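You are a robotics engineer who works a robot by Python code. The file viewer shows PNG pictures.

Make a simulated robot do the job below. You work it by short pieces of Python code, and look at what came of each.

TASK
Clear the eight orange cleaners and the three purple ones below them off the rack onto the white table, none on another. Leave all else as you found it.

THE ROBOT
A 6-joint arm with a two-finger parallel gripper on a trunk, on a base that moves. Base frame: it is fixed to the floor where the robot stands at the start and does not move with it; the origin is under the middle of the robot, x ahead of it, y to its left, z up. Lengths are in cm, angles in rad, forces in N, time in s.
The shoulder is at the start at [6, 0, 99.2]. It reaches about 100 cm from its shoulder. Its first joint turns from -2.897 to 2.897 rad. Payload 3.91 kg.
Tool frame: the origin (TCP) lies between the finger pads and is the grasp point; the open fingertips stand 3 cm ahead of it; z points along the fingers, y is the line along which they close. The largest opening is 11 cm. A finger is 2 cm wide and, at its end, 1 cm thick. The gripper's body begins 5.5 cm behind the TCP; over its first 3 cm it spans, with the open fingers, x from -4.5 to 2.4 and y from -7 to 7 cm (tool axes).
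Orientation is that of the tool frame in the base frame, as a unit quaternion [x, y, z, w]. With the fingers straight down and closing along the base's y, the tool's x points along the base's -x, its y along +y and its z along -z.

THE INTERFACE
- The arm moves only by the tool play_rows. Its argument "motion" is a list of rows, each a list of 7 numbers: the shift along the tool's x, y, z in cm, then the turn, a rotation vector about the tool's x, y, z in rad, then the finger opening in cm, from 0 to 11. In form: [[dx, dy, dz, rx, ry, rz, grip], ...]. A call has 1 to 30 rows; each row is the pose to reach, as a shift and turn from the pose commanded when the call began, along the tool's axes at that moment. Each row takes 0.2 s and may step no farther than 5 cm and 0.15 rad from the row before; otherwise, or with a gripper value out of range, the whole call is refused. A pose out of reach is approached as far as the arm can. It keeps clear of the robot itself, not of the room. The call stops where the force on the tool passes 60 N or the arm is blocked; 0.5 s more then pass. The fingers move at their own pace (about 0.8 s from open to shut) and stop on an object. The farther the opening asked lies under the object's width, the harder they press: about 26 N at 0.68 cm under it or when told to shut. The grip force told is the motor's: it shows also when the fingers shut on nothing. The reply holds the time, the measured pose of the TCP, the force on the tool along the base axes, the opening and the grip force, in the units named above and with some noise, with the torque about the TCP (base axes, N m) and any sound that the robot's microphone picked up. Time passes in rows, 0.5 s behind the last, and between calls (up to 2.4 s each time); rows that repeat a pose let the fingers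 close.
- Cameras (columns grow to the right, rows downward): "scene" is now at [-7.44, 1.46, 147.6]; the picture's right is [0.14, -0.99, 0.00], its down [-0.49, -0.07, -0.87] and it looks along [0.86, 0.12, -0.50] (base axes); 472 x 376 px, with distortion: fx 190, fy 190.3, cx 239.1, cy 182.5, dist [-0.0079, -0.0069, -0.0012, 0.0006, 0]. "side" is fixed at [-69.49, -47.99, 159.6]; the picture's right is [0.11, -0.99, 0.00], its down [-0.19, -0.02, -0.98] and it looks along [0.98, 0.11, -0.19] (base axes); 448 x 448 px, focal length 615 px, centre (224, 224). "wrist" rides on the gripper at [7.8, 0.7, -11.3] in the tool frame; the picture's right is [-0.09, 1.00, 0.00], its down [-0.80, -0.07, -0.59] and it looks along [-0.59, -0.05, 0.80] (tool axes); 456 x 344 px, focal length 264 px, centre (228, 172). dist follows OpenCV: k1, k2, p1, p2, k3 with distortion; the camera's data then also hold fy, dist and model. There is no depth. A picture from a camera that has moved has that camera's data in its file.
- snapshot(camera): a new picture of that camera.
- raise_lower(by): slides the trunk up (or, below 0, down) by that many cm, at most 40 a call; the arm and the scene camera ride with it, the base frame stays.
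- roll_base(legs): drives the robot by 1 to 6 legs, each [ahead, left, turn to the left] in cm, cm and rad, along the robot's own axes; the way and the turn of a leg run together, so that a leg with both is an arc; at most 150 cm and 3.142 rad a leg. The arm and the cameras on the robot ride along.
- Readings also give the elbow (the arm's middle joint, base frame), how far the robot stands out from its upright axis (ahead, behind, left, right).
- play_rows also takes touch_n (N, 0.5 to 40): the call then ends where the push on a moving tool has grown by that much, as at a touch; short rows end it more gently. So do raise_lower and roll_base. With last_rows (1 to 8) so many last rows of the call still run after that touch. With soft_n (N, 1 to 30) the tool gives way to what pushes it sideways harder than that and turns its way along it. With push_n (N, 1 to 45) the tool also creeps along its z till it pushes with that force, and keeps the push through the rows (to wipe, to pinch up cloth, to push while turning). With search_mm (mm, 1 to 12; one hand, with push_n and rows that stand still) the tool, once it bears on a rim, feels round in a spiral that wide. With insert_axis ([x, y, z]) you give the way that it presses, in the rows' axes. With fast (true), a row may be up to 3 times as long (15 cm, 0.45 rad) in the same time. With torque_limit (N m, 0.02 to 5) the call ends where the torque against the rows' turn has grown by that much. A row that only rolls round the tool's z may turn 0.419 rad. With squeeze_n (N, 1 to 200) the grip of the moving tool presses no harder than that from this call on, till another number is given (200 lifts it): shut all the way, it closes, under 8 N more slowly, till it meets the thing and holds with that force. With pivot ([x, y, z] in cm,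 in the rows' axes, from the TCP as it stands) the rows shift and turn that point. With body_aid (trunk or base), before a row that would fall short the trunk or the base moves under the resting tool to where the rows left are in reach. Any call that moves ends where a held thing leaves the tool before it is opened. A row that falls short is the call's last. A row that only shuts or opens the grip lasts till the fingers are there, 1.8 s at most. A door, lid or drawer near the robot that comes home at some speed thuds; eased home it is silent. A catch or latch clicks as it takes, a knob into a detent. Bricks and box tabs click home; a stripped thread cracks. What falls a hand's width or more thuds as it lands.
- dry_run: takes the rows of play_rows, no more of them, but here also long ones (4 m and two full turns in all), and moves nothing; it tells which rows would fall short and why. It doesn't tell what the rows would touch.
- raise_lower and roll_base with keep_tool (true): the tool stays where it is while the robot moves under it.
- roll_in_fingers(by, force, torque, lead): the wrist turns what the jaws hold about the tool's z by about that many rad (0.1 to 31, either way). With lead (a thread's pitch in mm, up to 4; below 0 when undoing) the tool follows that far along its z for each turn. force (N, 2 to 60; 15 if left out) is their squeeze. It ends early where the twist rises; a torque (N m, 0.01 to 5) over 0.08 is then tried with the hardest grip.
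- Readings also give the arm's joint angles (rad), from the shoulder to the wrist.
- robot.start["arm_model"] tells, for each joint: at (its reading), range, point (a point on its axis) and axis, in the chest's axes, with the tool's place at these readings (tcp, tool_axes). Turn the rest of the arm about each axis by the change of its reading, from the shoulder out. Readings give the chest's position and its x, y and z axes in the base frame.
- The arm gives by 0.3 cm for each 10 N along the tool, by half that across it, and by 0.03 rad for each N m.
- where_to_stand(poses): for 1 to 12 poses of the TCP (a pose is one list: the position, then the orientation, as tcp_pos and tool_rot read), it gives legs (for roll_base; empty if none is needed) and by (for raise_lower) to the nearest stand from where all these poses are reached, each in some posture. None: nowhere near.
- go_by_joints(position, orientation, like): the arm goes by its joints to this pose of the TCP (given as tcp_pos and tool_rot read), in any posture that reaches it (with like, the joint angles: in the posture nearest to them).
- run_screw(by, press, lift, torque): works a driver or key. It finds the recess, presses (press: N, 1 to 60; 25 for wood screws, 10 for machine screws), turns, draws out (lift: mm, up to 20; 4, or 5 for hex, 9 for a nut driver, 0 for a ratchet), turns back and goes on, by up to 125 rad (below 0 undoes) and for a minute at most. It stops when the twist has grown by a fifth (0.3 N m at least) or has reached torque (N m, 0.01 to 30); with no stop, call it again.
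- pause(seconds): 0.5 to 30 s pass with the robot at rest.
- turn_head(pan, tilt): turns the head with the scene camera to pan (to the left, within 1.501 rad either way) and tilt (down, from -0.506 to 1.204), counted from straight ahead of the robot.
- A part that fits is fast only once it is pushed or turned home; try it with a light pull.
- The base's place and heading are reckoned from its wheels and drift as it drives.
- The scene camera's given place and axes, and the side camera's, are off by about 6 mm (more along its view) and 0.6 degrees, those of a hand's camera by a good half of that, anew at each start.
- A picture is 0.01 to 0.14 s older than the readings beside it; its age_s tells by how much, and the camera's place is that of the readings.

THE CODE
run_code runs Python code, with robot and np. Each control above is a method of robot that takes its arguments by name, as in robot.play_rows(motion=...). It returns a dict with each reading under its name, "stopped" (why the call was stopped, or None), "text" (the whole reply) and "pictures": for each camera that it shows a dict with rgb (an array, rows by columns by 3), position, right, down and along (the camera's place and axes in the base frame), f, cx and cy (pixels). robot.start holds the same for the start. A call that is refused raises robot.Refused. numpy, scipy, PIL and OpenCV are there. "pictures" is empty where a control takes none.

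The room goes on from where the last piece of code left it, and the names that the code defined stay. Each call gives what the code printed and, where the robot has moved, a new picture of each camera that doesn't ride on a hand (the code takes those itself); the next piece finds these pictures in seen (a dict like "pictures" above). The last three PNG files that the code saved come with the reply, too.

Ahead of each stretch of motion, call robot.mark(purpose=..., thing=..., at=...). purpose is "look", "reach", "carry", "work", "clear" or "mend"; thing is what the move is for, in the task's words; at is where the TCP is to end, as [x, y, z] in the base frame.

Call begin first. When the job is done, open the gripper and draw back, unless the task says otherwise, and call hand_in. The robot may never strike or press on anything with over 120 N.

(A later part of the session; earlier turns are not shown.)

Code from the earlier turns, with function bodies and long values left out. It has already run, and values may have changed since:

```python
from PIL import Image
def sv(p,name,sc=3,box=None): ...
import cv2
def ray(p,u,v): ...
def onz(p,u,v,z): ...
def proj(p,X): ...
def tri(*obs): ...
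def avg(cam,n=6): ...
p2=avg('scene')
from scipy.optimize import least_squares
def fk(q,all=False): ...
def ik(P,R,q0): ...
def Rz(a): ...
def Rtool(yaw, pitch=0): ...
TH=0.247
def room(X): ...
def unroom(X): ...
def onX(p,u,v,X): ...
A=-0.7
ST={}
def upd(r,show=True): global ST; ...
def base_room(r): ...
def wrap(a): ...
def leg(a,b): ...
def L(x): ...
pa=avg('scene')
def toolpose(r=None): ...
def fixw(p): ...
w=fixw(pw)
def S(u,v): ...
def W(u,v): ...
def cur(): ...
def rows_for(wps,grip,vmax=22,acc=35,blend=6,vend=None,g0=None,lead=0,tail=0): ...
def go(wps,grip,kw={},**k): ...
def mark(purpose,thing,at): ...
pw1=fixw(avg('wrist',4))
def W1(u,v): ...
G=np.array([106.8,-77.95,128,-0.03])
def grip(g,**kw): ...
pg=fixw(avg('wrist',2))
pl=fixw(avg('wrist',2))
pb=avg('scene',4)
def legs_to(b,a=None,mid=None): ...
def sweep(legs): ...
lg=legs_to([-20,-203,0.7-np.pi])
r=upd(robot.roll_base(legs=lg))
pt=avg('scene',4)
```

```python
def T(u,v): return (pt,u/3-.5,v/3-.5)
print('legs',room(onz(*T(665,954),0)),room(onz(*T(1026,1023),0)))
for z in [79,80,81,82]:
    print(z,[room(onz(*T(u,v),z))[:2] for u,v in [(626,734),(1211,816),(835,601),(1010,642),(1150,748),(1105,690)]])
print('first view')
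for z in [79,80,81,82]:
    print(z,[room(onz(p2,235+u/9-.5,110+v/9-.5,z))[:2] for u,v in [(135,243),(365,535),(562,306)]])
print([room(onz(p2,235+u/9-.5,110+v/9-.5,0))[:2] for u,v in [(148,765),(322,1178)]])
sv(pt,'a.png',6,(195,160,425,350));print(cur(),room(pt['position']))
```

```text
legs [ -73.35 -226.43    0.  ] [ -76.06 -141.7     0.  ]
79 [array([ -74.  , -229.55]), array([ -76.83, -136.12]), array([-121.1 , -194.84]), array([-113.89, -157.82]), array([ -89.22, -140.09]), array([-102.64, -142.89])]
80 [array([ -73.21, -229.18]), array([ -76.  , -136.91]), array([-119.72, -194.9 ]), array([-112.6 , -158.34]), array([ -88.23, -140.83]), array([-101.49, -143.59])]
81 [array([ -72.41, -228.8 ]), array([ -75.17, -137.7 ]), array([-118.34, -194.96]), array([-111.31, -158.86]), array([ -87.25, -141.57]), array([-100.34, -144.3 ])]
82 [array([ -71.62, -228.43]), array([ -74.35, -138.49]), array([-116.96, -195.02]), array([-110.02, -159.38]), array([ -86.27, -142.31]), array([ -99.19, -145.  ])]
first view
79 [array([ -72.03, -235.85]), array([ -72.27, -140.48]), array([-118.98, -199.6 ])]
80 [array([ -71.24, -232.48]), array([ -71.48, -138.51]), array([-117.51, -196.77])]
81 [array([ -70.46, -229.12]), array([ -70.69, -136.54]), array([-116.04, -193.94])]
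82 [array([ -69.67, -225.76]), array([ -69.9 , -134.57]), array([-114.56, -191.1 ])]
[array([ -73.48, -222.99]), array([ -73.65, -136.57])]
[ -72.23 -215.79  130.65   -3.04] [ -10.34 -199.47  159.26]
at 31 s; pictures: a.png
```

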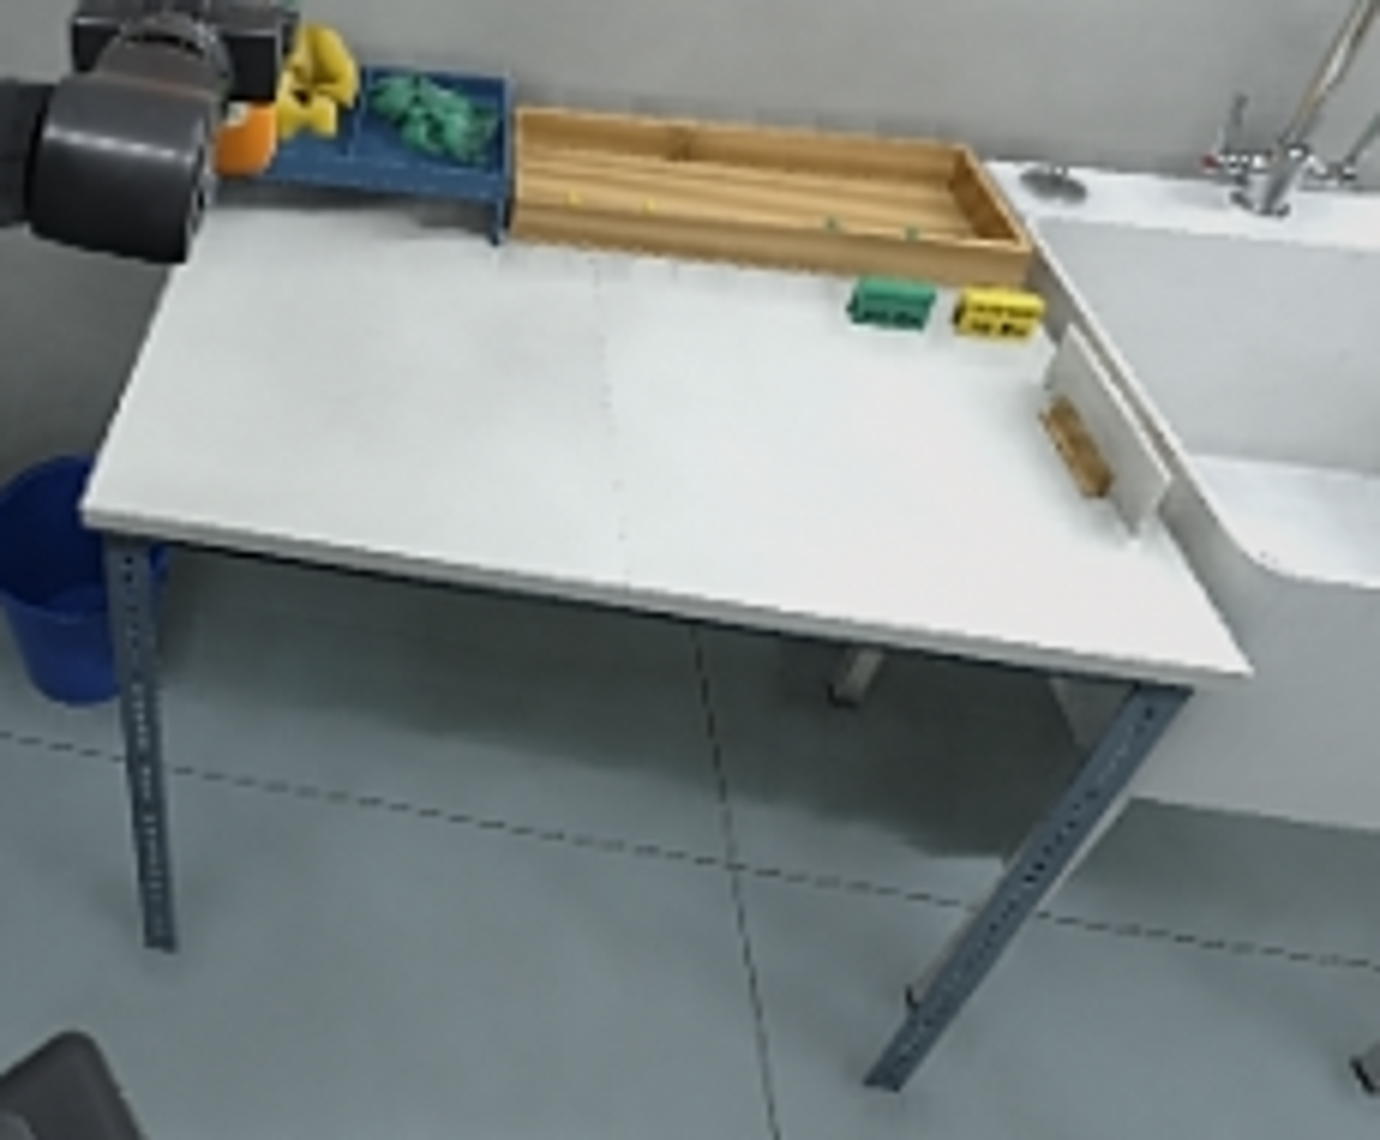

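```python
TAB=dict(c=np.array([-72,-228.6]),yaw=-np.pi+0.03)
def spot(sx,dp,z,TB=None):
    TB=TB or TAB;y=TB['yaw'];d=np.array([np.cos(y),np.sin(y)]);e=np.array([np.sin(y),-np.cos(y)])
    return np.r_[TB['c']+sx*e+dp*d,z,y]
D=spot(18,31,98);print(D)
rows=rows_for([spot(18,31,106),D],0,blend=25)
print(len(rows),robot.dry_run(motion=rows)['text'])
mark('carry','orange cleaner',spot(18,31,94.5))
go([spot(18,31,106),D],0,blend=25)
r=go([spot(18,31,92.5)],0,vmax=2.5,kw=dict(touch_n=5));print(r['text'])
sv(avg('scene',2),'a.png',6,(175,150,405,340))
```

```text
[-103.53 -211.54   98.     -3.11]
14 every row is in reach
t 34.6 stop None tcp [-103.56 -211.43   97.71] F [0.9, 0.3, -9.1] M [0.0, 0.04, 0.01] gap 9.13 25.9 base [ -12.78 -209.94   -2.34] q [0.756, 1.365, 0.0, 0.892, 0.024, -0.691, -0.016] chest z 111.25 {}
t 37.2 stop stopped in row 11: the force on the tool changed by as much as was asked; the commanded pose now lies on the row's line, as far along as the tool got tcp [-103.63 -211.69   93.91] F [1.4, -0.4, -5.8] M [-0.08, 0.03, -0.01] gap 9.13 25.8 base [ -12.78 -209.94   -2.34] q [0.752, 1.442, 0.0, 0.84, 0.044, -0.716, -0.037] chest z 111.25 {}
time: 37.2
tcp_pos: [-48.73, -230.6, 93.91]
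tool_rot: [-0.7, -0.097, 0.701, -0.095]
force: [1.4, -0.4, -5.8]
moment: [-0.08, 0.03, -0.01]
finger_gap: 9.13
grip_force: 25.8
joint angles: [0.752, 1.442, 0.0, 0.84, 0.044, -0.716, -0.037]
elbow: [-4.37, -224.39, 121.64]
joints allow a turn about the tool's z of: [2.967, -2.967]
trunk travel left (down, up): [-52.7, 1.3]
robot x, y, heading: [38.94, -206.69, -2.091]
stands out: [70.5, 28.0, 28.0, 70.4]
chest position: [38.64, -206.6, 111.25]
chest axes: [[-0.4957, -0.8685, -0.0018], [0.8685, -0.4957, 0.0024], [-0.003, -0.0004, 1.0]]
head pan, tilt: [-0.599, 0.55]
stopped in row 11: the force on the tool changed by as much as was asked; the commanded pose now lies on the row's line, as far along as the tool got
at 37 s; pictures: scene, side, a.png
```

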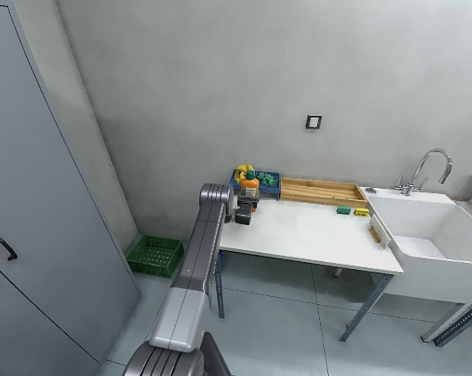

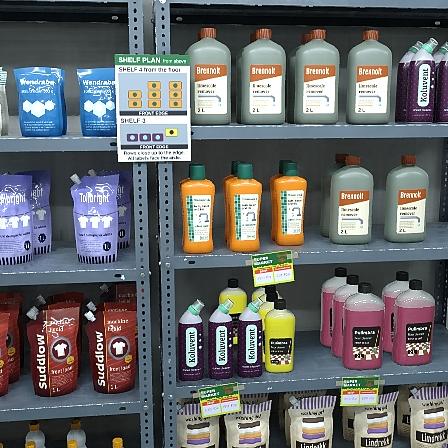

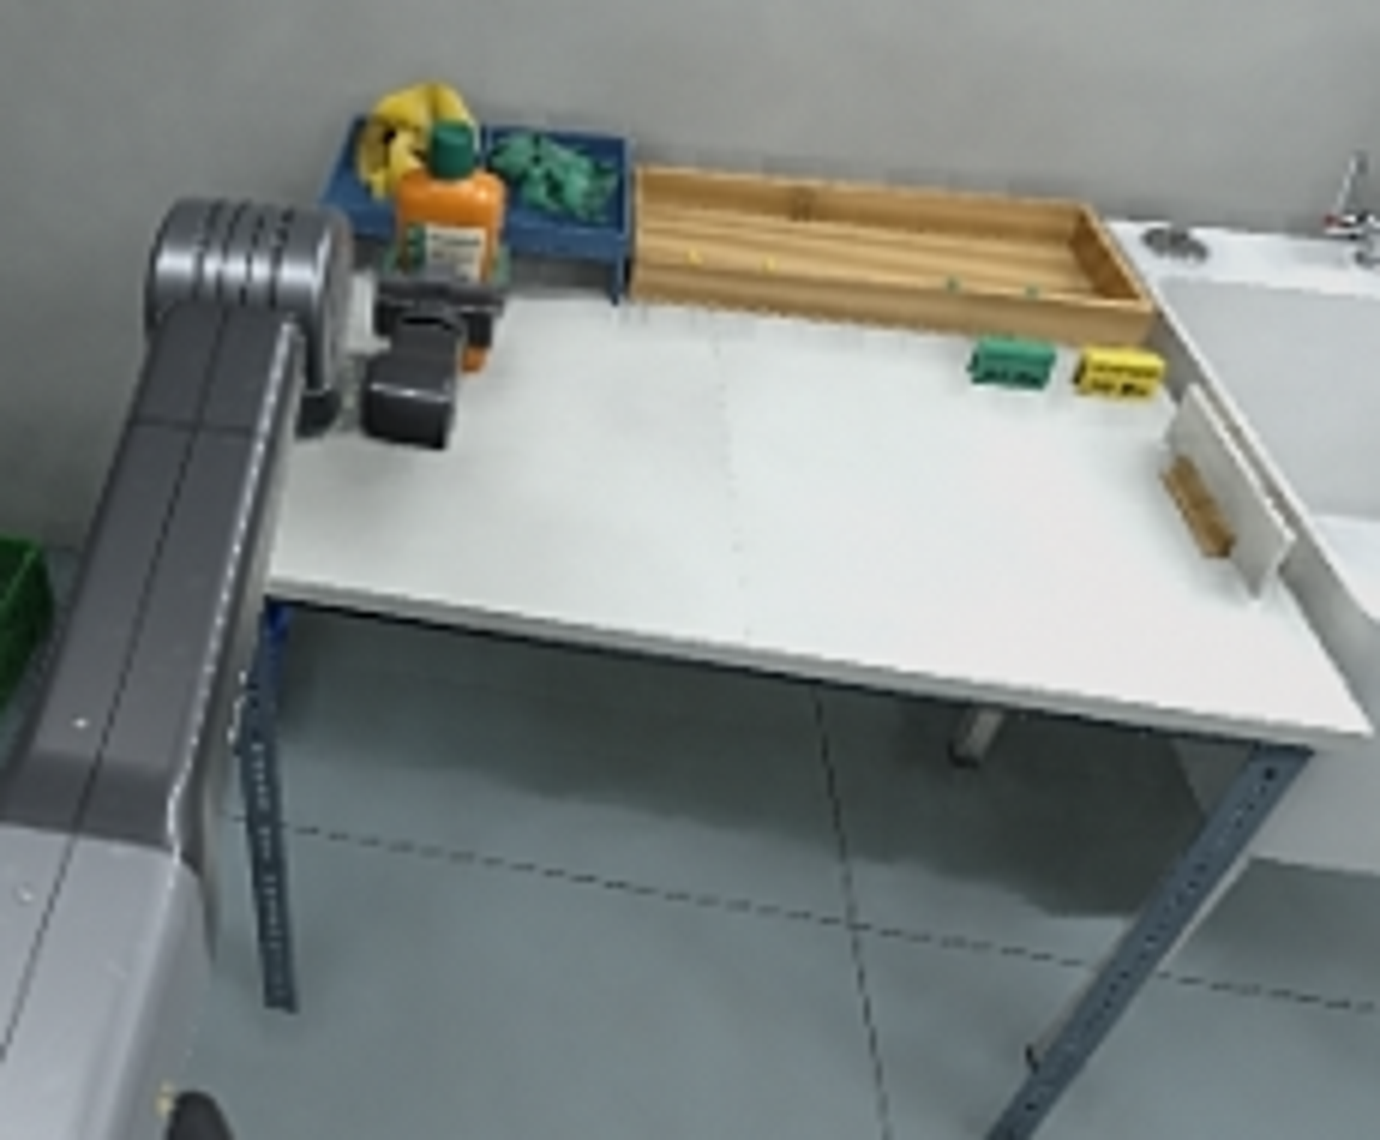

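```python
def home(z=128,rr=55):
    b=base_room(ST);p=Rz(b[2])@(np.array([6,0,0])+Rz(A)@np.array([rr,-6.5,0]))
    c=cur();return np.r_[b[:2]+p[:2],z,c[3]+wrap(b[2]+A-c[3])]
def back(c,d,dz=0): return c+np.array([-d*np.cos(c[3]),-d*np.sin(c[3]),dz,0])
mark('clear','orange cleaner',home())
grip(11)
c=cur()
go([back(c,18,0.5),home()],11,blend=10,vmax=23)
pt2=avg('scene',4);sv(pt2,'a.png',6,(175,150,405,340))
print(leg(np.array([-0.19,-0.07,-0.245]),np.array([27.8,-75.82,.672])))
def integ(a,legs,g):
    a=np.array(a,float)
    for l in legs:
        l=np.array(l)*g;a=a+np.r_[Rz(a[2]+l[2]/2)[:2,:2]@l[:2]*np.sinc(l[2]/2/np.pi),l[2]]
    return a
print(integ([27.8,-75.82,.672],lg,np.array([1,1,.967])),base_room(ST))
```

```text
t 37.9 stop None tcp [-103.74 -211.47   93.88] F [-0.2, 0.4, 0.1] M [-0.01, 0.0, 0.02] gap 11.01 0.0 base [ -12.78 -209.94   -2.34] q [0.752, 1.443, 0.0, 0.84, 0.044, -0.714, -0.035] chest z 111.16 {}
t 41.9 stop None tcp [ -72.16 -213.46  128.03] F [-1.2, -0.8, 0.8] M [0.0, -0.01, -0.02] gap 11.01 0.0 base [ -12.78 -209.94   -2.34] q [0.702, 0.312, 0.0, 1.901, -0.01, -0.641, 0.009] chest z 111.14 {}
[11.710464120202396, -82.83254376194452, 0.917]
[ -13.67 -206.13   -2.34] [ -12.78 -209.94   -2.34]
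at 42 s; pictures: scene, side, a.png
```

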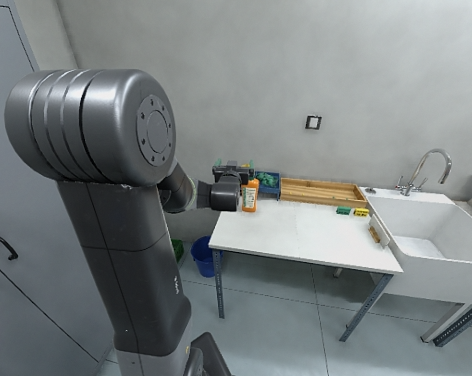

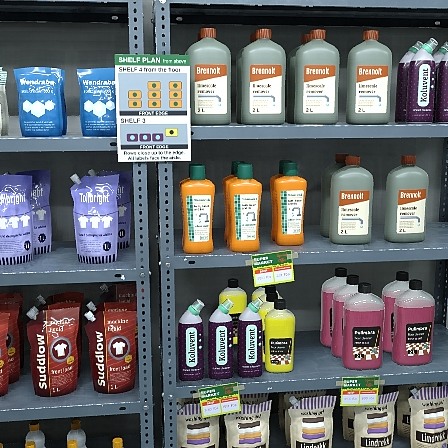

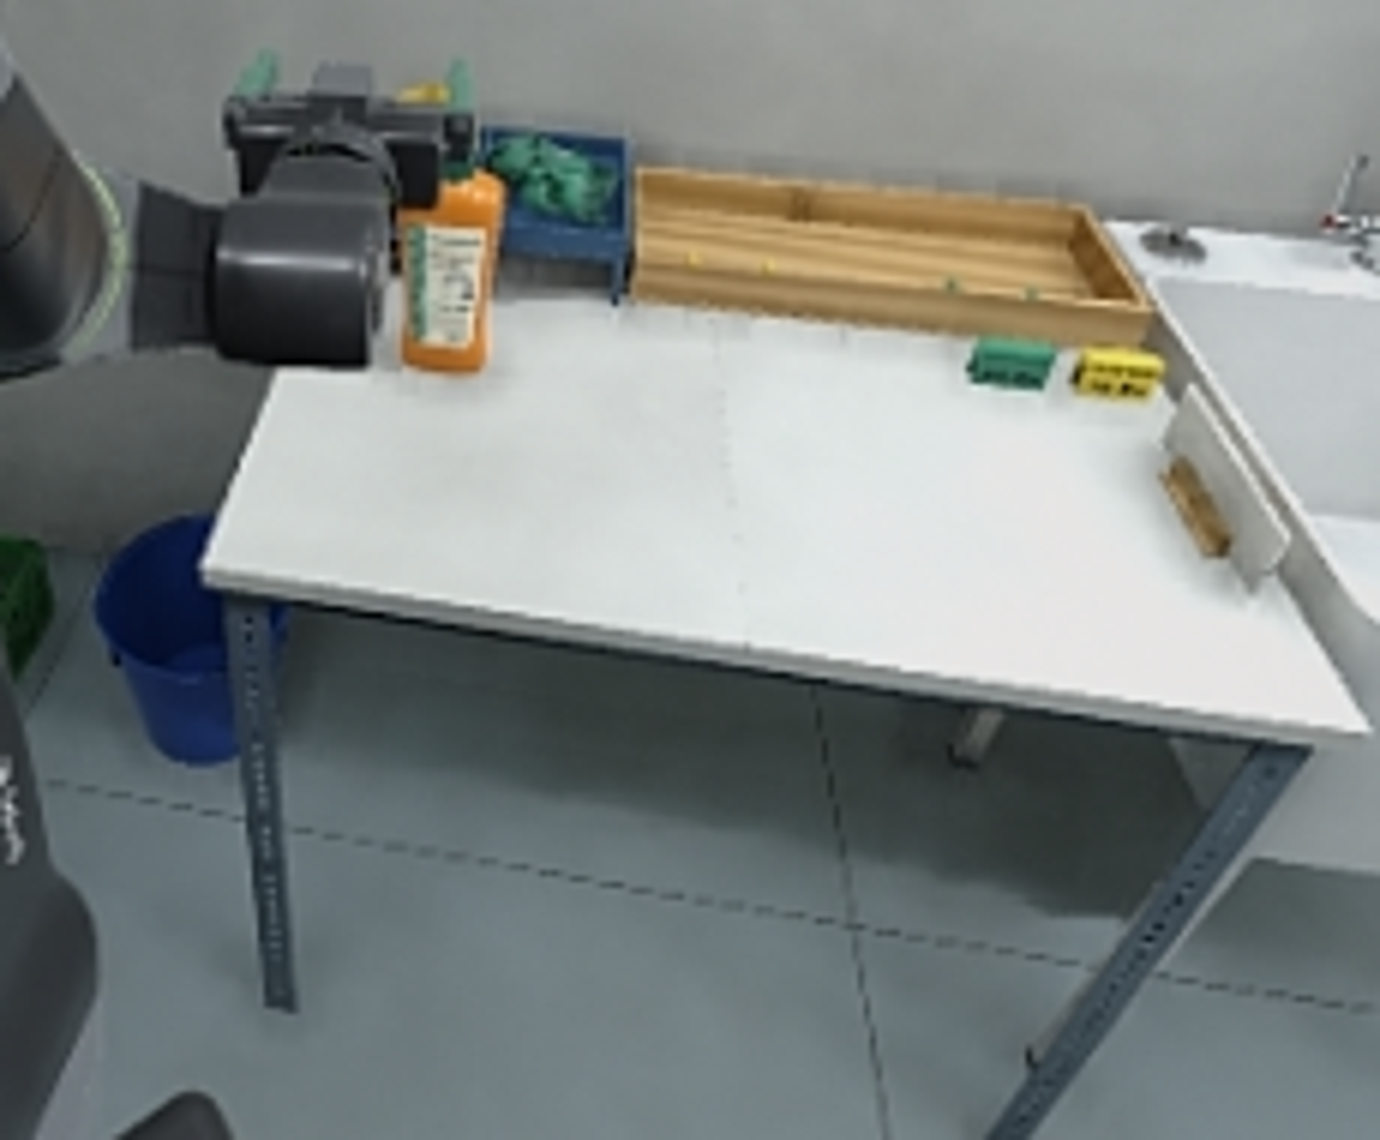

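```python
LOG=[([-0.19,-0.07,-0.245],[[11.113,-81.778,0.945]],[27.8,-75.82,.672]),([27.8,-75.82,.672],lg,list(base_room(ST)))]
def gains():
    f=lambda g:np.concatenate([(lambda e:np.r_[e[:2],60*wrap(e[2])])(integ(a,l,g)-b) for a,l,b in LOG]+[(g-1)*5])
    o=least_squares(f,np.ones(3));return o.x
def drive(b,mid=None):
    a=base_room(ST);lg=legs_to(b,mid=mid);sweep(lg);g=gains();print('gains',[round(x,4) for x in g])
    lg=[[float(v) for v in np.array(l)/g] for l in lg]
    r=upd(robot.roll_base(legs=lg));LOG.append((a,lg,base_room(ST)));return r
TAB0=dict(p=pt2,base=base_room(ST))
mark('reach','orange cleaner',[107.3,-61.5,128])
drive([27,-57.5,0.67])
pa2=avg('scene',3);w2=fixw(avg('wrist',3));sv(w2,'w.png',3);sv(pa2,'a.png',2.5)
```

```text
min [ -10.97 -208.75  -70.17 -220.76] max [ 33.97 -57.49  88.69 -61.91] end [ 27.   -57.49  86.32 -61.91]
gains [np.float64(1.0392), np.float64(1.0103), np.float64(0.9623)]
t 50.4 stop None tcp [ 78.07 -58.77 128.02] F [0.0, 0.1, 0.2] M [-0.02, -0.01, -0.02] gap 11.01 0.0 base [ 18.74 -59.33   0.76] q [0.702, 0.314, 0.0, 1.901, -0.009, -0.642, 0.009] chest z 111.13 {}
at 50 s; pictures: scene, side, w.png, a.png
```

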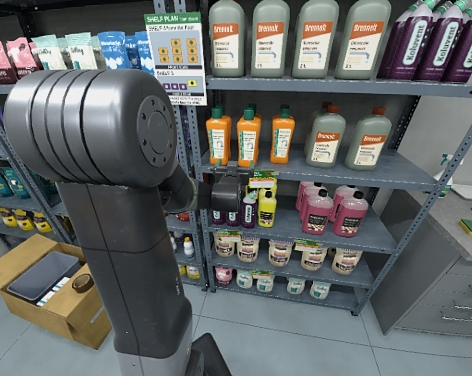

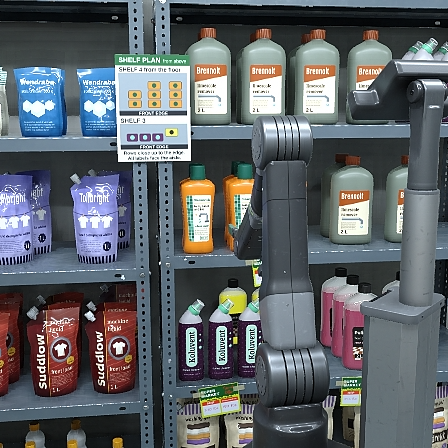

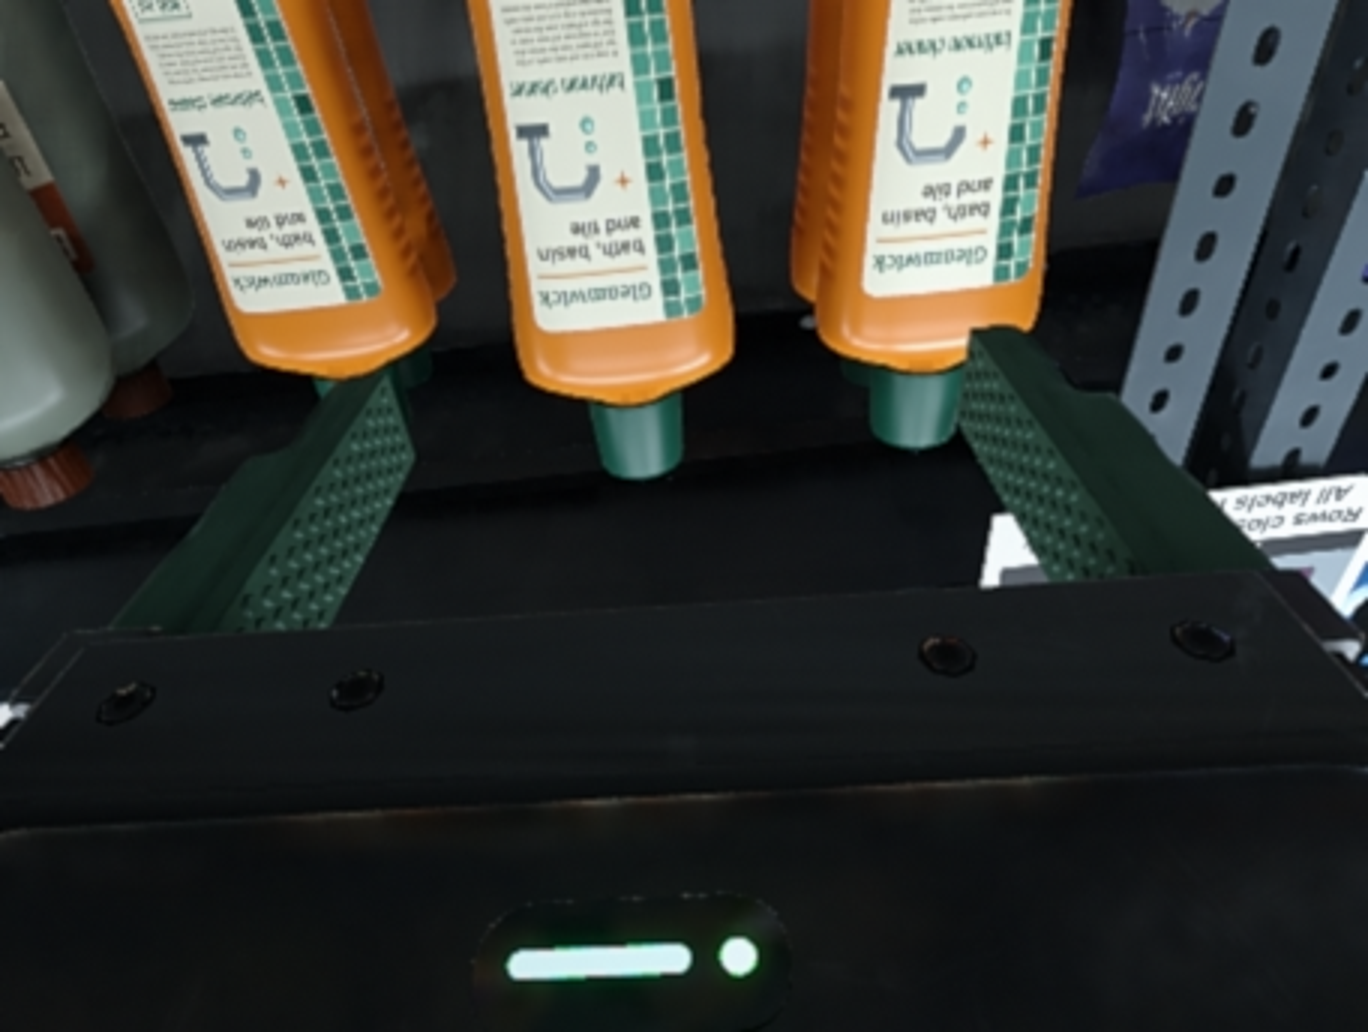

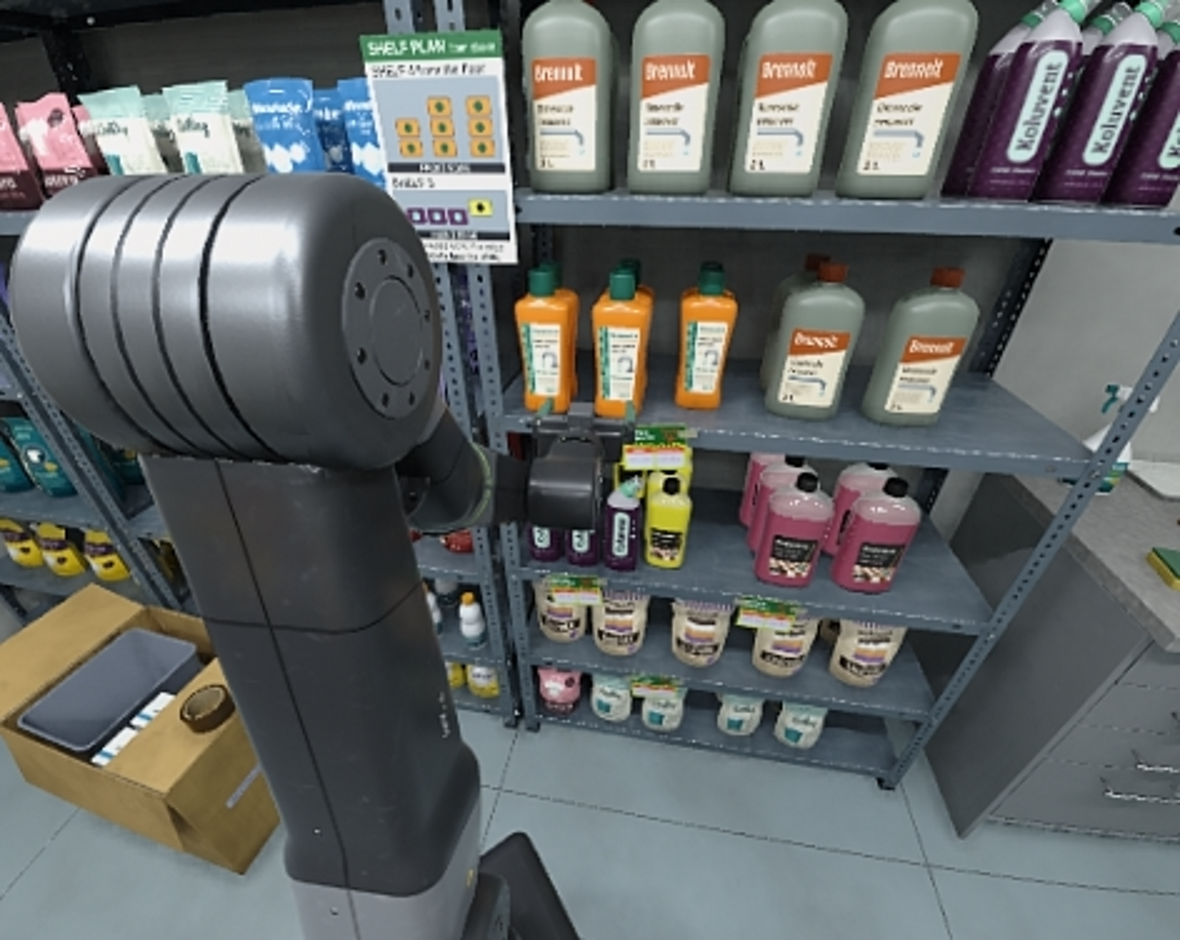

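```python
from scipy.ndimage import map_coordinates,gaussian_filter
from scipy.optimize import minimize
RU=Rz(TH)
def projr(p,Xr):
    uv=proj(p,np.atleast_2d(Xr)@RU.T)
    return uv if 'dist' in p else uv-.5
def samp(img,uv): return np.stack([map_coordinates(img[...,k],[uv[:,1],uv[:,0]],order=1,mode='nearest') for k in range(img.shape[2])],1)
ys=np.arange(-3.6,3.61,.1);zs=np.arange(122.8,134.9,.1);YY,ZZ=np.meshgrid(ys,zs)
LP=np.stack([-2.95+0.35*(np.abs(YY.ravel())/3.8)**4,YY.ravel(),ZZ.ravel()],1)
def place(P_,x): return P_@Rz(x[2]).T+np.array([x[0],x[1],x[3] if len(x)>3 else 0])
TP=samp(pw1['rgb'],projr(pw1,place(LP,[106.8,-77.97,-0.01]))).reshape(len(zs),len(ys),3)
def nrm(a): a=a-a.mean(0);return a/np.linalg.norm(a)
def fit_label(p,x0,LP=LP,TP=TP):
    x=np.array(x0,float)
    for sg in [4,2,1]:
        t=nrm(gaussian_filter(TP,(np.hypot(sg,.6),np.hypot(sg,.6),0)).reshape(-1,3))
        f=lambda x:(nrm(gaussian_filter(samp(p['rgb'],projr(p,place(LP,x))).reshape(TP.shape),(sg,sg,0)).reshape(-1,3))-t).ravel()
        x1=x.copy();g=lambda d:np.r_[f(x1+(d-10)*[1,1,.1,1]),(x1[3]+d[3]-10)*.02*sg]
        o=least_squares(g,np.ones(4)*10,diff_step=2e-3,max_nfev=25);x=x1+(o.x-10)*[1,1,.1,1]
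    return x,1-.5*np.sum(f(x)**2)
def orange(p,u,v,yaw=0):
    S_=room(onz(p,u/3,v/3,128.2));c=S_[:2]+Rz(yaw)[:2,:2]@[2.95,-.95]
    x,q=fit_label(p,[c[0],c[1],yaw,0]);print('bottle',[round(float(a),3) for a in x],'ncc',round(q,3));return x
orange(w,770,192);orange(w,1270,150)
for uv in [(283,182),(624,181),(985,142)]: orange(w2,*uv)
def locate(ref,to3d,p,mask=None,x0=(0,0,0),pivot=(0,0)):
    sf=cv2.SIFT_create(contrastThreshold=0.015)
    g=lambda q:cv2.resize(cv2.cvtColor(q['rgb'].astype(np.uint8),cv2.COLOR_RGB2GRAY),None,fx=2,fy=2,interpolation=cv2.INTER_CUBIC)
    k1,d1=sf.detectAndCompute(g(ref),None);k2,d2=sf.detectAndCompute(g(p),None)
    M=[a for a,b in cv2.BFMatcher().knnMatch(d1,d2,k=2) if a.distance<.85*b.distance]
    U=np.array([k1[m.queryIdx].pt for m in M])/2-.25;V=np.array([k2[m.trainIdx].pt for m in M])/2-.25
    X=np.array([to3d(*u) for u in U]);ok=np.array([mask(u,x) for u,x in zip(U,X)]);X=X[ok];V=V[ok]
    pv=np.r_[pivot,0];res=lambda x,i:(projr(p,place(X[i]-pv,x)+pv)-V[i])
    best=None;rng=np.random.default_rng(0);al=np.arange(len(X))
    for it in range(80):
        i=rng.choice(len(X),2,replace=False);x=least_squares(lambda x:res(x,i).ravel(),np.array(x0,float),max_nfev=15).x
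        inl=np.linalg.norm(res(x,al),axis=1)<2
        if best is None or inl.sum()>best[1].sum(): best=(x,inl)
    x=least_squares(lambda x:res(x,al[best[1]]).ravel(),best[0],loss='soft_l1').x
    print('shift',[round(float(a),3) for a in x],'inliers',best[1].sum(),'of',len(X));return x
PR=(107,-62)
def loc_rack(p):
    return locate(pa,lambda u,v:onX(pa,u,v,105),p,lambda u,X:(u[0]>258 or u[1]<66 or (u[0]>185 and u[1]>215)) and -146<X[1]<-25 and X[2]>0,pivot=PR)
def rk(x,y,a=0): q=Rz(DR[2])[:2,:2]@(np.array([x,y])-PR)+PR+DR[:2];return np.r_[q,a+DR[2]]
DR=loc_rack(pa2);print(rk(107.3,-61.6,-.03))
```

```text
bottle [106.846, -77.969, -0.005, -0.013] ncc 0.911
bottle [108.02, -61.132, 0.065, 0.315] ncc 0.813
bottle [110.875, -77.054, -0.022, -0.163] ncc 0.877
bottle [103.719, -60.497, 0.023, -0.146] ncc 0.895
bottle [104.268, -45.403, 0.08, 0.061] ncc 0.873
shift [-3.775, 1.92, 0.018] inliers 343 of 886
[103.52 -59.67  -0.01]
at 50 s; pictures: none, as the robot has not moved
```

```python
def pick(G,thing='orange cleaner',op=11,wid=(8.8,9.6),pre=10,out=14,lift=2.7,zc=None,rr=55,to=(-100,-195,94)):
    G=np.array(G,float)
    mark('reach',thing,G)
    r=go([back(G,pre+3),G],op,blend=4,vmax=16,acc=25);assert not r['stopped']
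    print('miss',cur()-G)
    r=grip(0);assert wid[0]<r['finger_gap']<wid[1]
    mark('carry',thing,to)
    H=home(zc or G[2]+lift,rr)
    r=go([back(G,.3,lift),back(G,out,lift),H],0,blend=[2.5,4],vmax=20);assert not r['stopped'] and r['force'][2]<-5 and r['finger_gap']>wid[0]
pick([103.7,-60.52,128,0.005])
sv(avg('wrist',1),'w.png',1.2)
```

```text
t 53.6 stop None tcp [103.86 -60.56 127.79] F [-0.4, -0.2, 0.0] M [0.02, -0.02, -0.03] gap 11.01 0.0 base [ 18.77 -59.37   0.76] q [0.733, 0.805, 0.0, 1.089, 0.065, -0.326, -0.058] chest z 111.1 {}
miss [ 0.16 -0.04 -0.21  0.  ]
t 54.8 stop None tcp [103.8  -60.64 127.94] F [-0.4, 1.5, 0.4] M [0.03, -0.03, -0.05] gap 9.14 26.2 base [ 18.79 -59.36   0.76] q [0.733, 0.803, 0.0, 1.089, 0.059, -0.325, -0.059] chest z 111.1 {}
t 57.2 stop None tcp [ 78.4  -58.54 130.75] F [0.1, 0.2, -9.6] M [0.01, -0.04, 0.04] gap 9.14 26.6 base [ 18.77 -59.37   0.76] q [0.686, 0.26, 0.0, 1.855, 0.031, -0.545, -0.026] chest z 111.14 {}
at 57 s; pictures: scene, side, w.png
```

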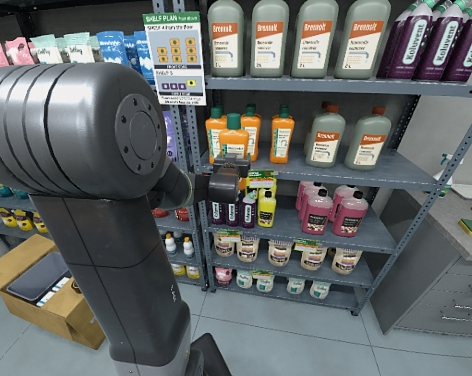

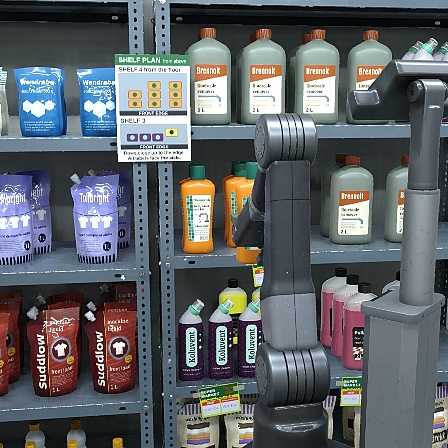

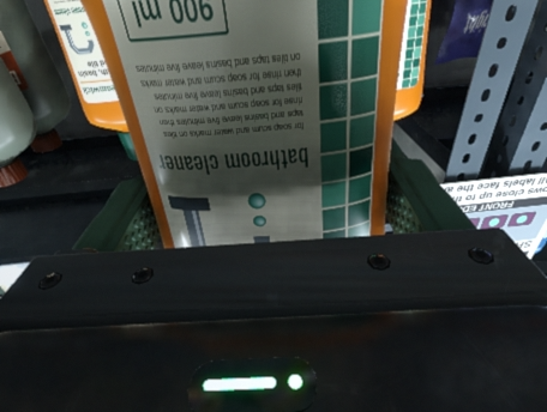

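```python
from PIL import ImageDraw
PT=(-95,-185)
def tb(x,y,a=0): q=Rz(DT[2])[:2,:2]@(np.array([x,y])-PT)+PT+DT[:2];return np.r_[q,a+DT[2]]
def loc_table(p):
    global DT,TB
    DT=locate(pt2,lambda u,v:room(onz(pt2,u,v,83)) if v>120 else np.zeros(3),p,lambda u,X:u[0]>258 and -142<X[0]<-72 and -230<X[1]<-134,pivot=PT)
    q=tb(-72.4,-228.8,TAB['yaw']);TB=dict(c=q[:2],yaw=q[2]);print('table',q)
    im=Image.fromarray(p['rgb'].astype(np.uint8)).resize((472*3,376*3),Image.BICUBIC);d=ImageDraw.Draw(im)
    for sx,dp in [(0,0),(91,0),(0,45)]+[(a,b) for a in (18,33,48,63) for b in (31,20.5,10)]:
        u,v=(projr(p,spot(sx,dp,81,TB)[:3])[0]+.5)*3;d.ellipse([u-3,v-3,u+3,v+3],fill='red')
    im.crop((330,400,1290,950)).save('t.png')
def to_table(sx,X=-20):
    b=rk(X,-228.8+sx,0.73-np.pi);print('aim',b);r=drive(b);assert not r['stopped'];loc_table(avg('scene',3))
to_table(33)
```

```text
aim [ -21.41 -196.09   -2.39]
min [ -21.41 -196.09  -81.04 -208.93] max [ 24.97 -61.13  81.37 -62.65] end [ -21.41 -196.09  -81.04 -196.42]
gains [np.float64(1.0241), np.float64(1.0058), np.float64(0.9781)]
t 65.5 stop None tcp [ -83.18 -190.89  130.77] F [0.5, 0.3, -9.8] M [-0.01, 0.04, 0.02] gap 9.14 26.2 base [ -23.35 -191.25   -2.4 ] q [0.686, 0.26, 0.0, 1.855, 0.031, -0.545, -0.026] chest z 111.19 {}
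shift [-0.644, -2.625, 0.052] inliers 40 of 63
table [ -70.79 -230.18   -3.06]
at 66 s; pictures: scene, side, t.png
```

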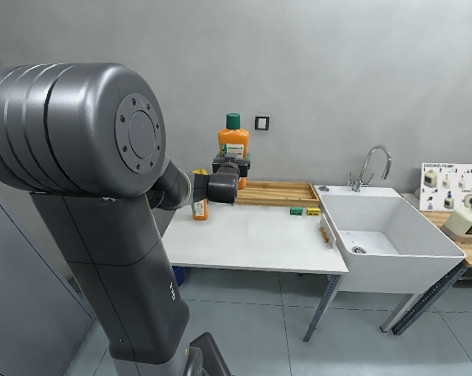

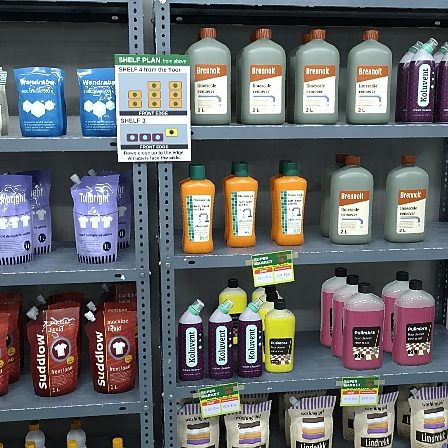

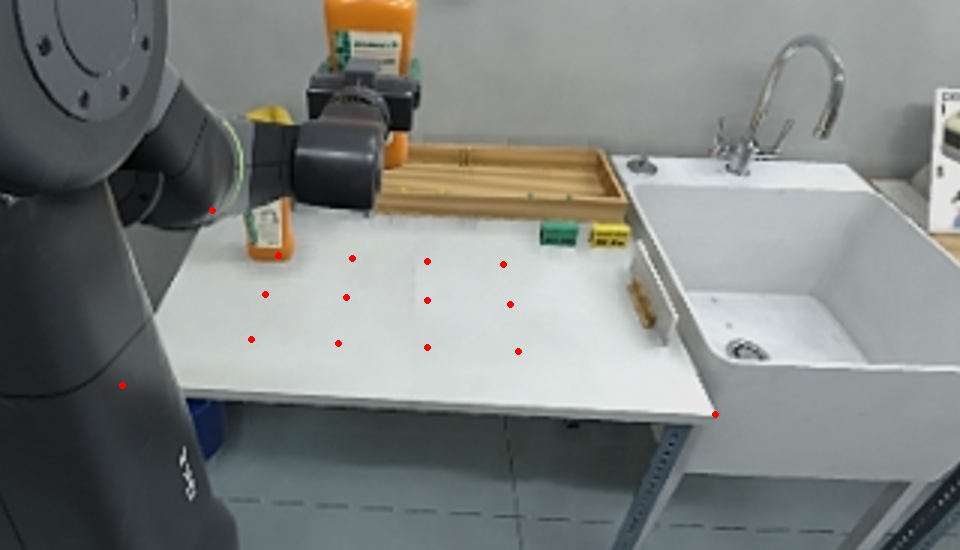

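```python
def put(sx,dp,thing='orange cleaner',zt=93.9,zn=128,op=11,opn=11,rr=55):
    D=spot(sx,dp,zt,TB);c=cur();D[3]=c[3]+wrap(D[3]-c[3])
    mark('carry',thing,D)
    r=go([back(D,0,min(14,c[2]-zt)),back(D,0,1.5)],0,blend=20,vmax=22);assert not r['stopped'] and r['force'][2]<-5
    c=cur();D[3]=c[3]+wrap(D[3]-c[3])
    r=go([back(D,0,-1.2)],0,vmax=2.5,kw=dict(touch_n=5.5));assert r['stopped'] and abs(cur()[2]-zt)<.8
    mark('clear',thing,home(zn,rr))
    grip(op)
    c=cur();H=home(zn,rr);b=base_room(ST)
    away=(c[:2]-H[:2])@[np.cos(c[3]),np.sin(c[3])]
    d=float(np.clip(away,8,18))
    r=go([back(c,d,.5),H],lambda q,f:op if f<.5 else opn,blend=min(d*.5,9),vmax=23);assert not r['stopped']
put(33,31)
```

```text
t 69.5 stop None tcp [-104.6  -199.76   95.18] F [0.8, 0.5, -9.1] M [0.01, 0.03, -0.02] gap 9.14 26.1 base [ -23.34 -191.25   -2.4 ] q [0.565, 1.276, 0.0, 1.258, 0.112, -0.962, -0.063] chest z 111.14 {}
t 71.2 stop stopped in row 6: the force on the tool changed by as much as was asked; the commanded pose now lies on the row's line, as far along as the tool got tcp [-104.6  -199.93   93.96] F [-0.2, -0.2, -7.7] M [-0.04, 0.02, -0.02] gap 9.14 26.0 base [ -23.34 -191.25   -2.4 ] q [0.567, 1.309, 0.0, 1.246, 0.098, -0.99, -0.056] chest z 111.13 {}
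t 72.2 stop None tcp [-104.41 -199.89   93.91] F [-0.3, 0.8, 0.3] M [-0.01, 0.0, 0.04] gap 11.0 0.1 base [ -23.34 -191.25   -2.4 ] q [0.567, 1.309, 0.0, 1.244, 0.096, -0.99, -0.056] chest z 111.04 {}
t 76.3 stop None tcp [ -82.77 -190.63  127.79] F [-0.9, -0.5, 0.7] M [-0.02, 0.0, -0.01] gap 11.0 0.1 base [ -23.34 -191.25   -2.4 ] q [0.696, 0.311, 0.0, 1.913, -0.002, -0.656, 0.002] chest z 111.07 {}
at 76 s; pictures: scene, side
```

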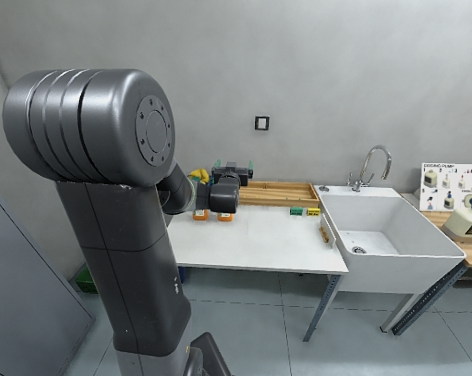

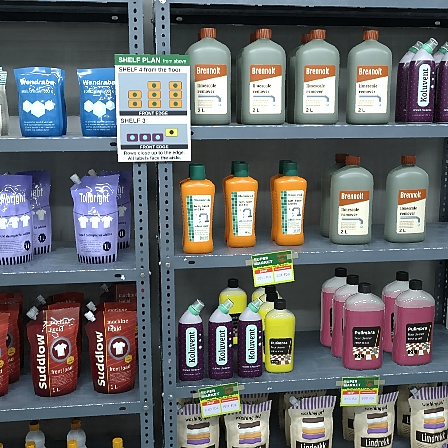

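```python
def M3(D,pv):
    M=np.eye(3);M[:2,:2]=Rz(D[2])[:2,:2];M[:2,2]=np.array(pv)+D[:2]-M[:2,:2]@pv;return M
def ap(M,p): return np.r_[(M@[p[0],p[1],1])[:2],p[2]+np.arctan2(M[1,0],M[0,0])]
inv=np.linalg.inv
E_tr=[M3(DR,PR)];E_rt=[np.eye(3),inv(M3(DR,PR))@M3(DT,PT)]
def to_table(sx,X=-20):
    b=np.mean([ap(M3(DR,PR)@E,[X,-228.8+sx,0.73-np.pi]) for E in E_rt],0);print('aim',b)
    r=drive(b);assert not r['stopped'];loc_table(avg('scene',3));E_rt.append(inv(M3(DR,PR))@M3(DT,PT))
    print('base in table ref',ap(inv(M3(DT,PT)),base_room(ST)))
def to_rack(X,Y,h=0.67):
    global DR,pr,wr
    b=np.mean([ap(M3(DT,PT)@E,[X,Y,h]) for E in E_tr],0);print('aim',b)
    r=drive(b);assert not r['stopped']
    pr=avg('scene',3);wr=fixw(avg('wrist',3));sv(wr,'w.png',2)
    DR=loc_rack(pr);E_tr.append(inv(M3(DT,PT))@M3(DR,PR));print('base in rack ref',ap(inv(M3(DR,PR)),base_room(ST)))
def find(x,y,LP=LP,TP=TP):
    e=rk(x,y,-.02);print('expected',e);t=nrm(gaussian_filter(TP,(3,3,0)).reshape(-1,3));best=(-2,)
    for dx in np.arange(-3,3.1,1):
        for dy in np.arange(-2.5,2.6,.5):
            x0=np.r_[e+[dx,dy,0],0];q=np.sum(t*nrm(gaussian_filter(samp(wr['rgb'],projr(wr,place(LP,x0))).reshape(TP.shape),(3,3,0)).reshape(-1,3)))
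            if q>best[0]: best=(q,x0)
    b,q=fit_label(wr,best[1],LP,TP);print('bottle',[round(float(a),3) for a in b],'ncc',round(q,3),'ref',ap(inv(M3(DR,PR)),b));return b
mark('reach','orange cleaner',np.r_[rk(108,-46.5)[:2],128])
to_rack(27,-45)
B=find(108,-46.8)
```

```text
aim [ 14.79 -41.14   0.74]
min [ -21.51 -190.11  -80.92 -200.29] max [ 22.5  -41.13  77.71 -41.62] end [ 14.8  -41.13  74.23 -41.62]
gains [np.float64(1.0042), np.float64(1.0078), np.float64(0.9814)]
t 85.1 stop None tcp [ 68.31 -38.37 127.76] F [0.1, 0.8, -1.3] M [-0.02, -0.03, -0.01] gap 11.0 0.1 base [  9.6  -41.02   0.79] q [0.695, 0.309, 0.0, 1.915, 0.002, -0.654, -0.002] chest z 111.07 {}
shift [-10.63, 6.374, 0.036] inliers 139 of 721
base in rack ref [ 20.82 -44.27   0.75]
expected [ 96.82 -40.4    0.02]
bottle [96.584, -41.339, 0.032, -0.044] ncc 0.889 ref [107.73 -47.73  -0.  ]
at 85 s; pictures: scene, side, w.png
```

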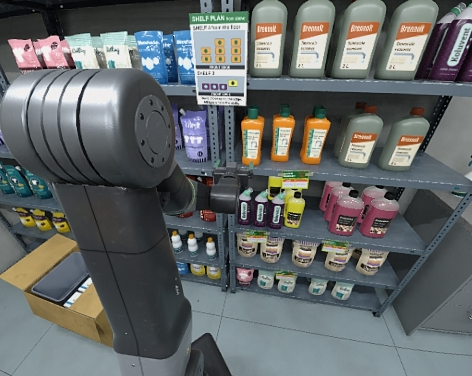

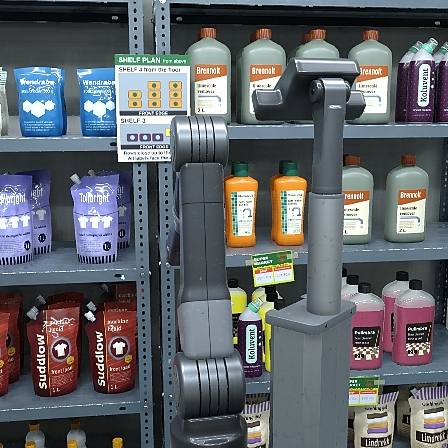

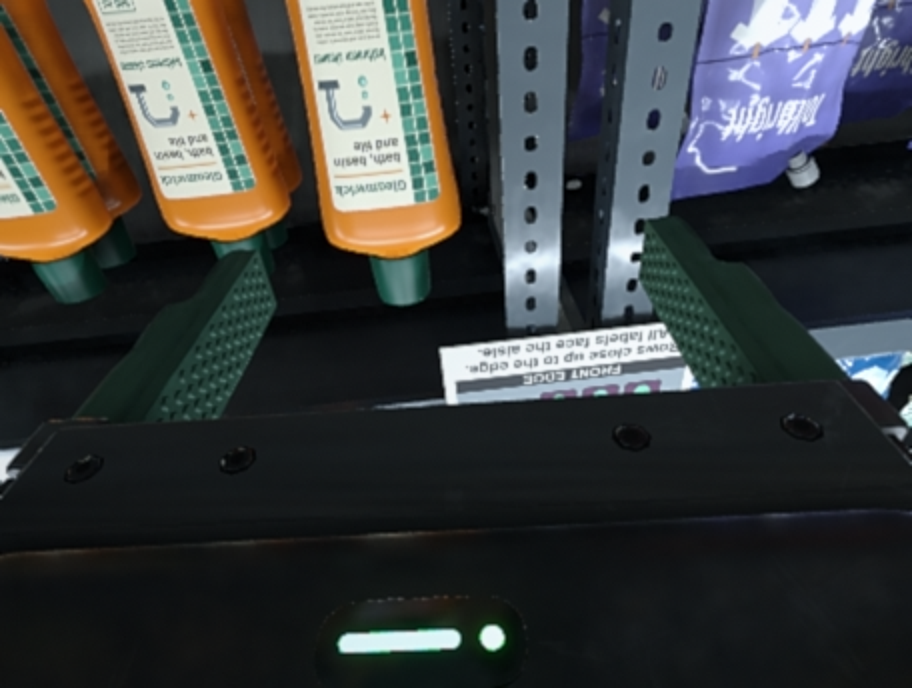

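```python
for X in [91,92,93]:
    print(X,'post',onX(wr,498/2,60/2,X),onX(wr,503/2,200/2,X),'sheet',onX(wr,440/2,348/2,X))
print('cap',[onX(wr,u/2,v/2,96.6) for u,v in [(373,272),(431,272)]],'captop front',onX(wr,404/2,305/2,94.4))
sv(pr,'a.png',7,(200,80,350,240))
```

```text
91 post [ 91.   -33.45 125.32] [ 91.   -33.47 133.76] sheet [ 91.   -39.01 145.46]
92 post [ 92.   -33.3  125.47] [ 92.   -33.32 134.17] sheet [ 92.   -39.03 146.21]
93 post [ 93.   -33.15 125.63] [ 93.   -33.17 134.57] sheet [ 93.   -39.04 146.95]
cap [array([ 96.6 , -43.79, 140.89]), array([ 96.6 , -38.98, 141.56])] captop front [ 94.4  -41.54 143.12]
at 85 s; pictures: a.png
```

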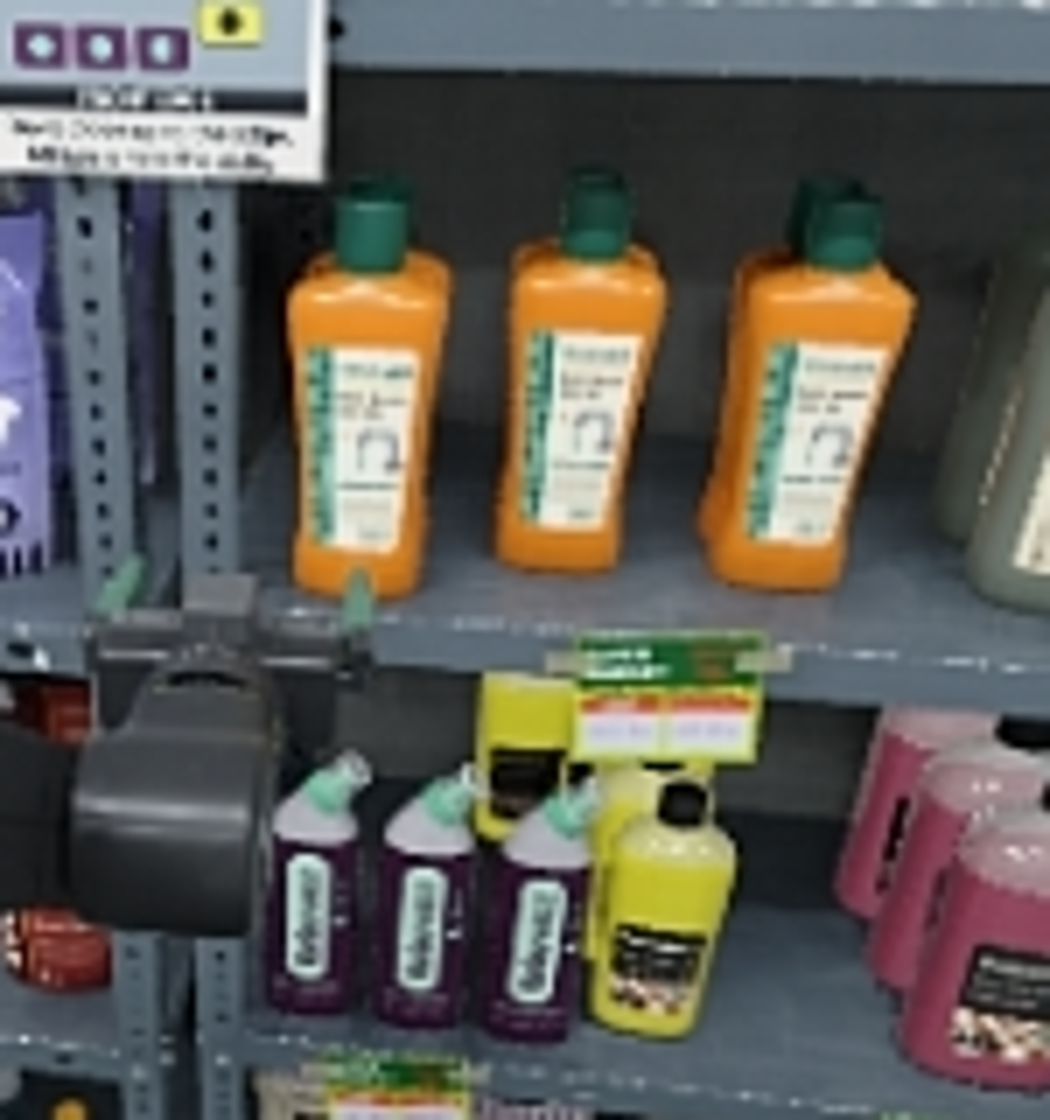

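```python
def side(c,d): return c+np.array([-d*np.sin(c[3]),d*np.cos(c[3]),0,0])
def pick(G,thing='orange cleaner',op=11,wid=(8.8,9.6),pre=10,out=14,lift=2.7,zc=None,rr=55,sh=0,to=(48,31)):
    G=np.array(G,float)
    mark('reach',thing,G)
    r=go([back(G,pre+3),G],op,blend=4,vmax=16,acc=25);assert not r['stopped']
    print('miss',cur()-G)
    r=grip(0);assert wid[0]<r['finger_gap']<wid[1]
    q=spot(*to,94);mark('carry',thing,np.r_[ap(M3(DR,PR)@E_rt[-1],q[[0,1,3]])[:2],94])
    H=home(zc or 130.5,rr)
    r=go([side(back(G,1,lift),sh),side(back(G,out,lift),sh),H],0,blend=[2.2,4],vmax=20);assert not r['stopped'] and r['force'][2]<-5 and r['finger_gap']>wid[0]
pick([96.58,-41.37,128,0.04],lift=1.6,sh=-1.6,pre=12)
```

```text
t 88.8 stop None tcp [ 96.66 -41.3  127.87] F [0.1, -0.1, -0.1] M [0.02, -0.03, 0.05] gap 11.0 0.1 base [  9.61 -41.03   0.79] q [0.766, 0.857, 0.0, 1.016, -0.084, -0.302, 0.082] chest z 111.23 {}
miss [ 0.08  0.07 -0.13  0.01]
t 89.8 stop None tcp [ 96.84 -41.27 127.83] F [0.3, 1.5, 1.1] M [0.01, -0.03, 0.07] gap 9.13 26.3 base [  9.61 -41.03   0.79] q [0.768, 0.859, 0.0, 1.014, -0.091, -0.298, 0.086] chest z 111.23 {}
t 92.5 stop None tcp [ 68.9  -38.46 130.48] F [0.3, 0.6, -10.8] M [0.0, -0.01, -0.03] gap 9.13 26.4 base [  9.61 -41.03   0.79] q [0.695, 0.267, 0.0, 1.866, 0.007, -0.565, -0.007] chest z 111.1 {}
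at 92 s; pictures: scene, side
```

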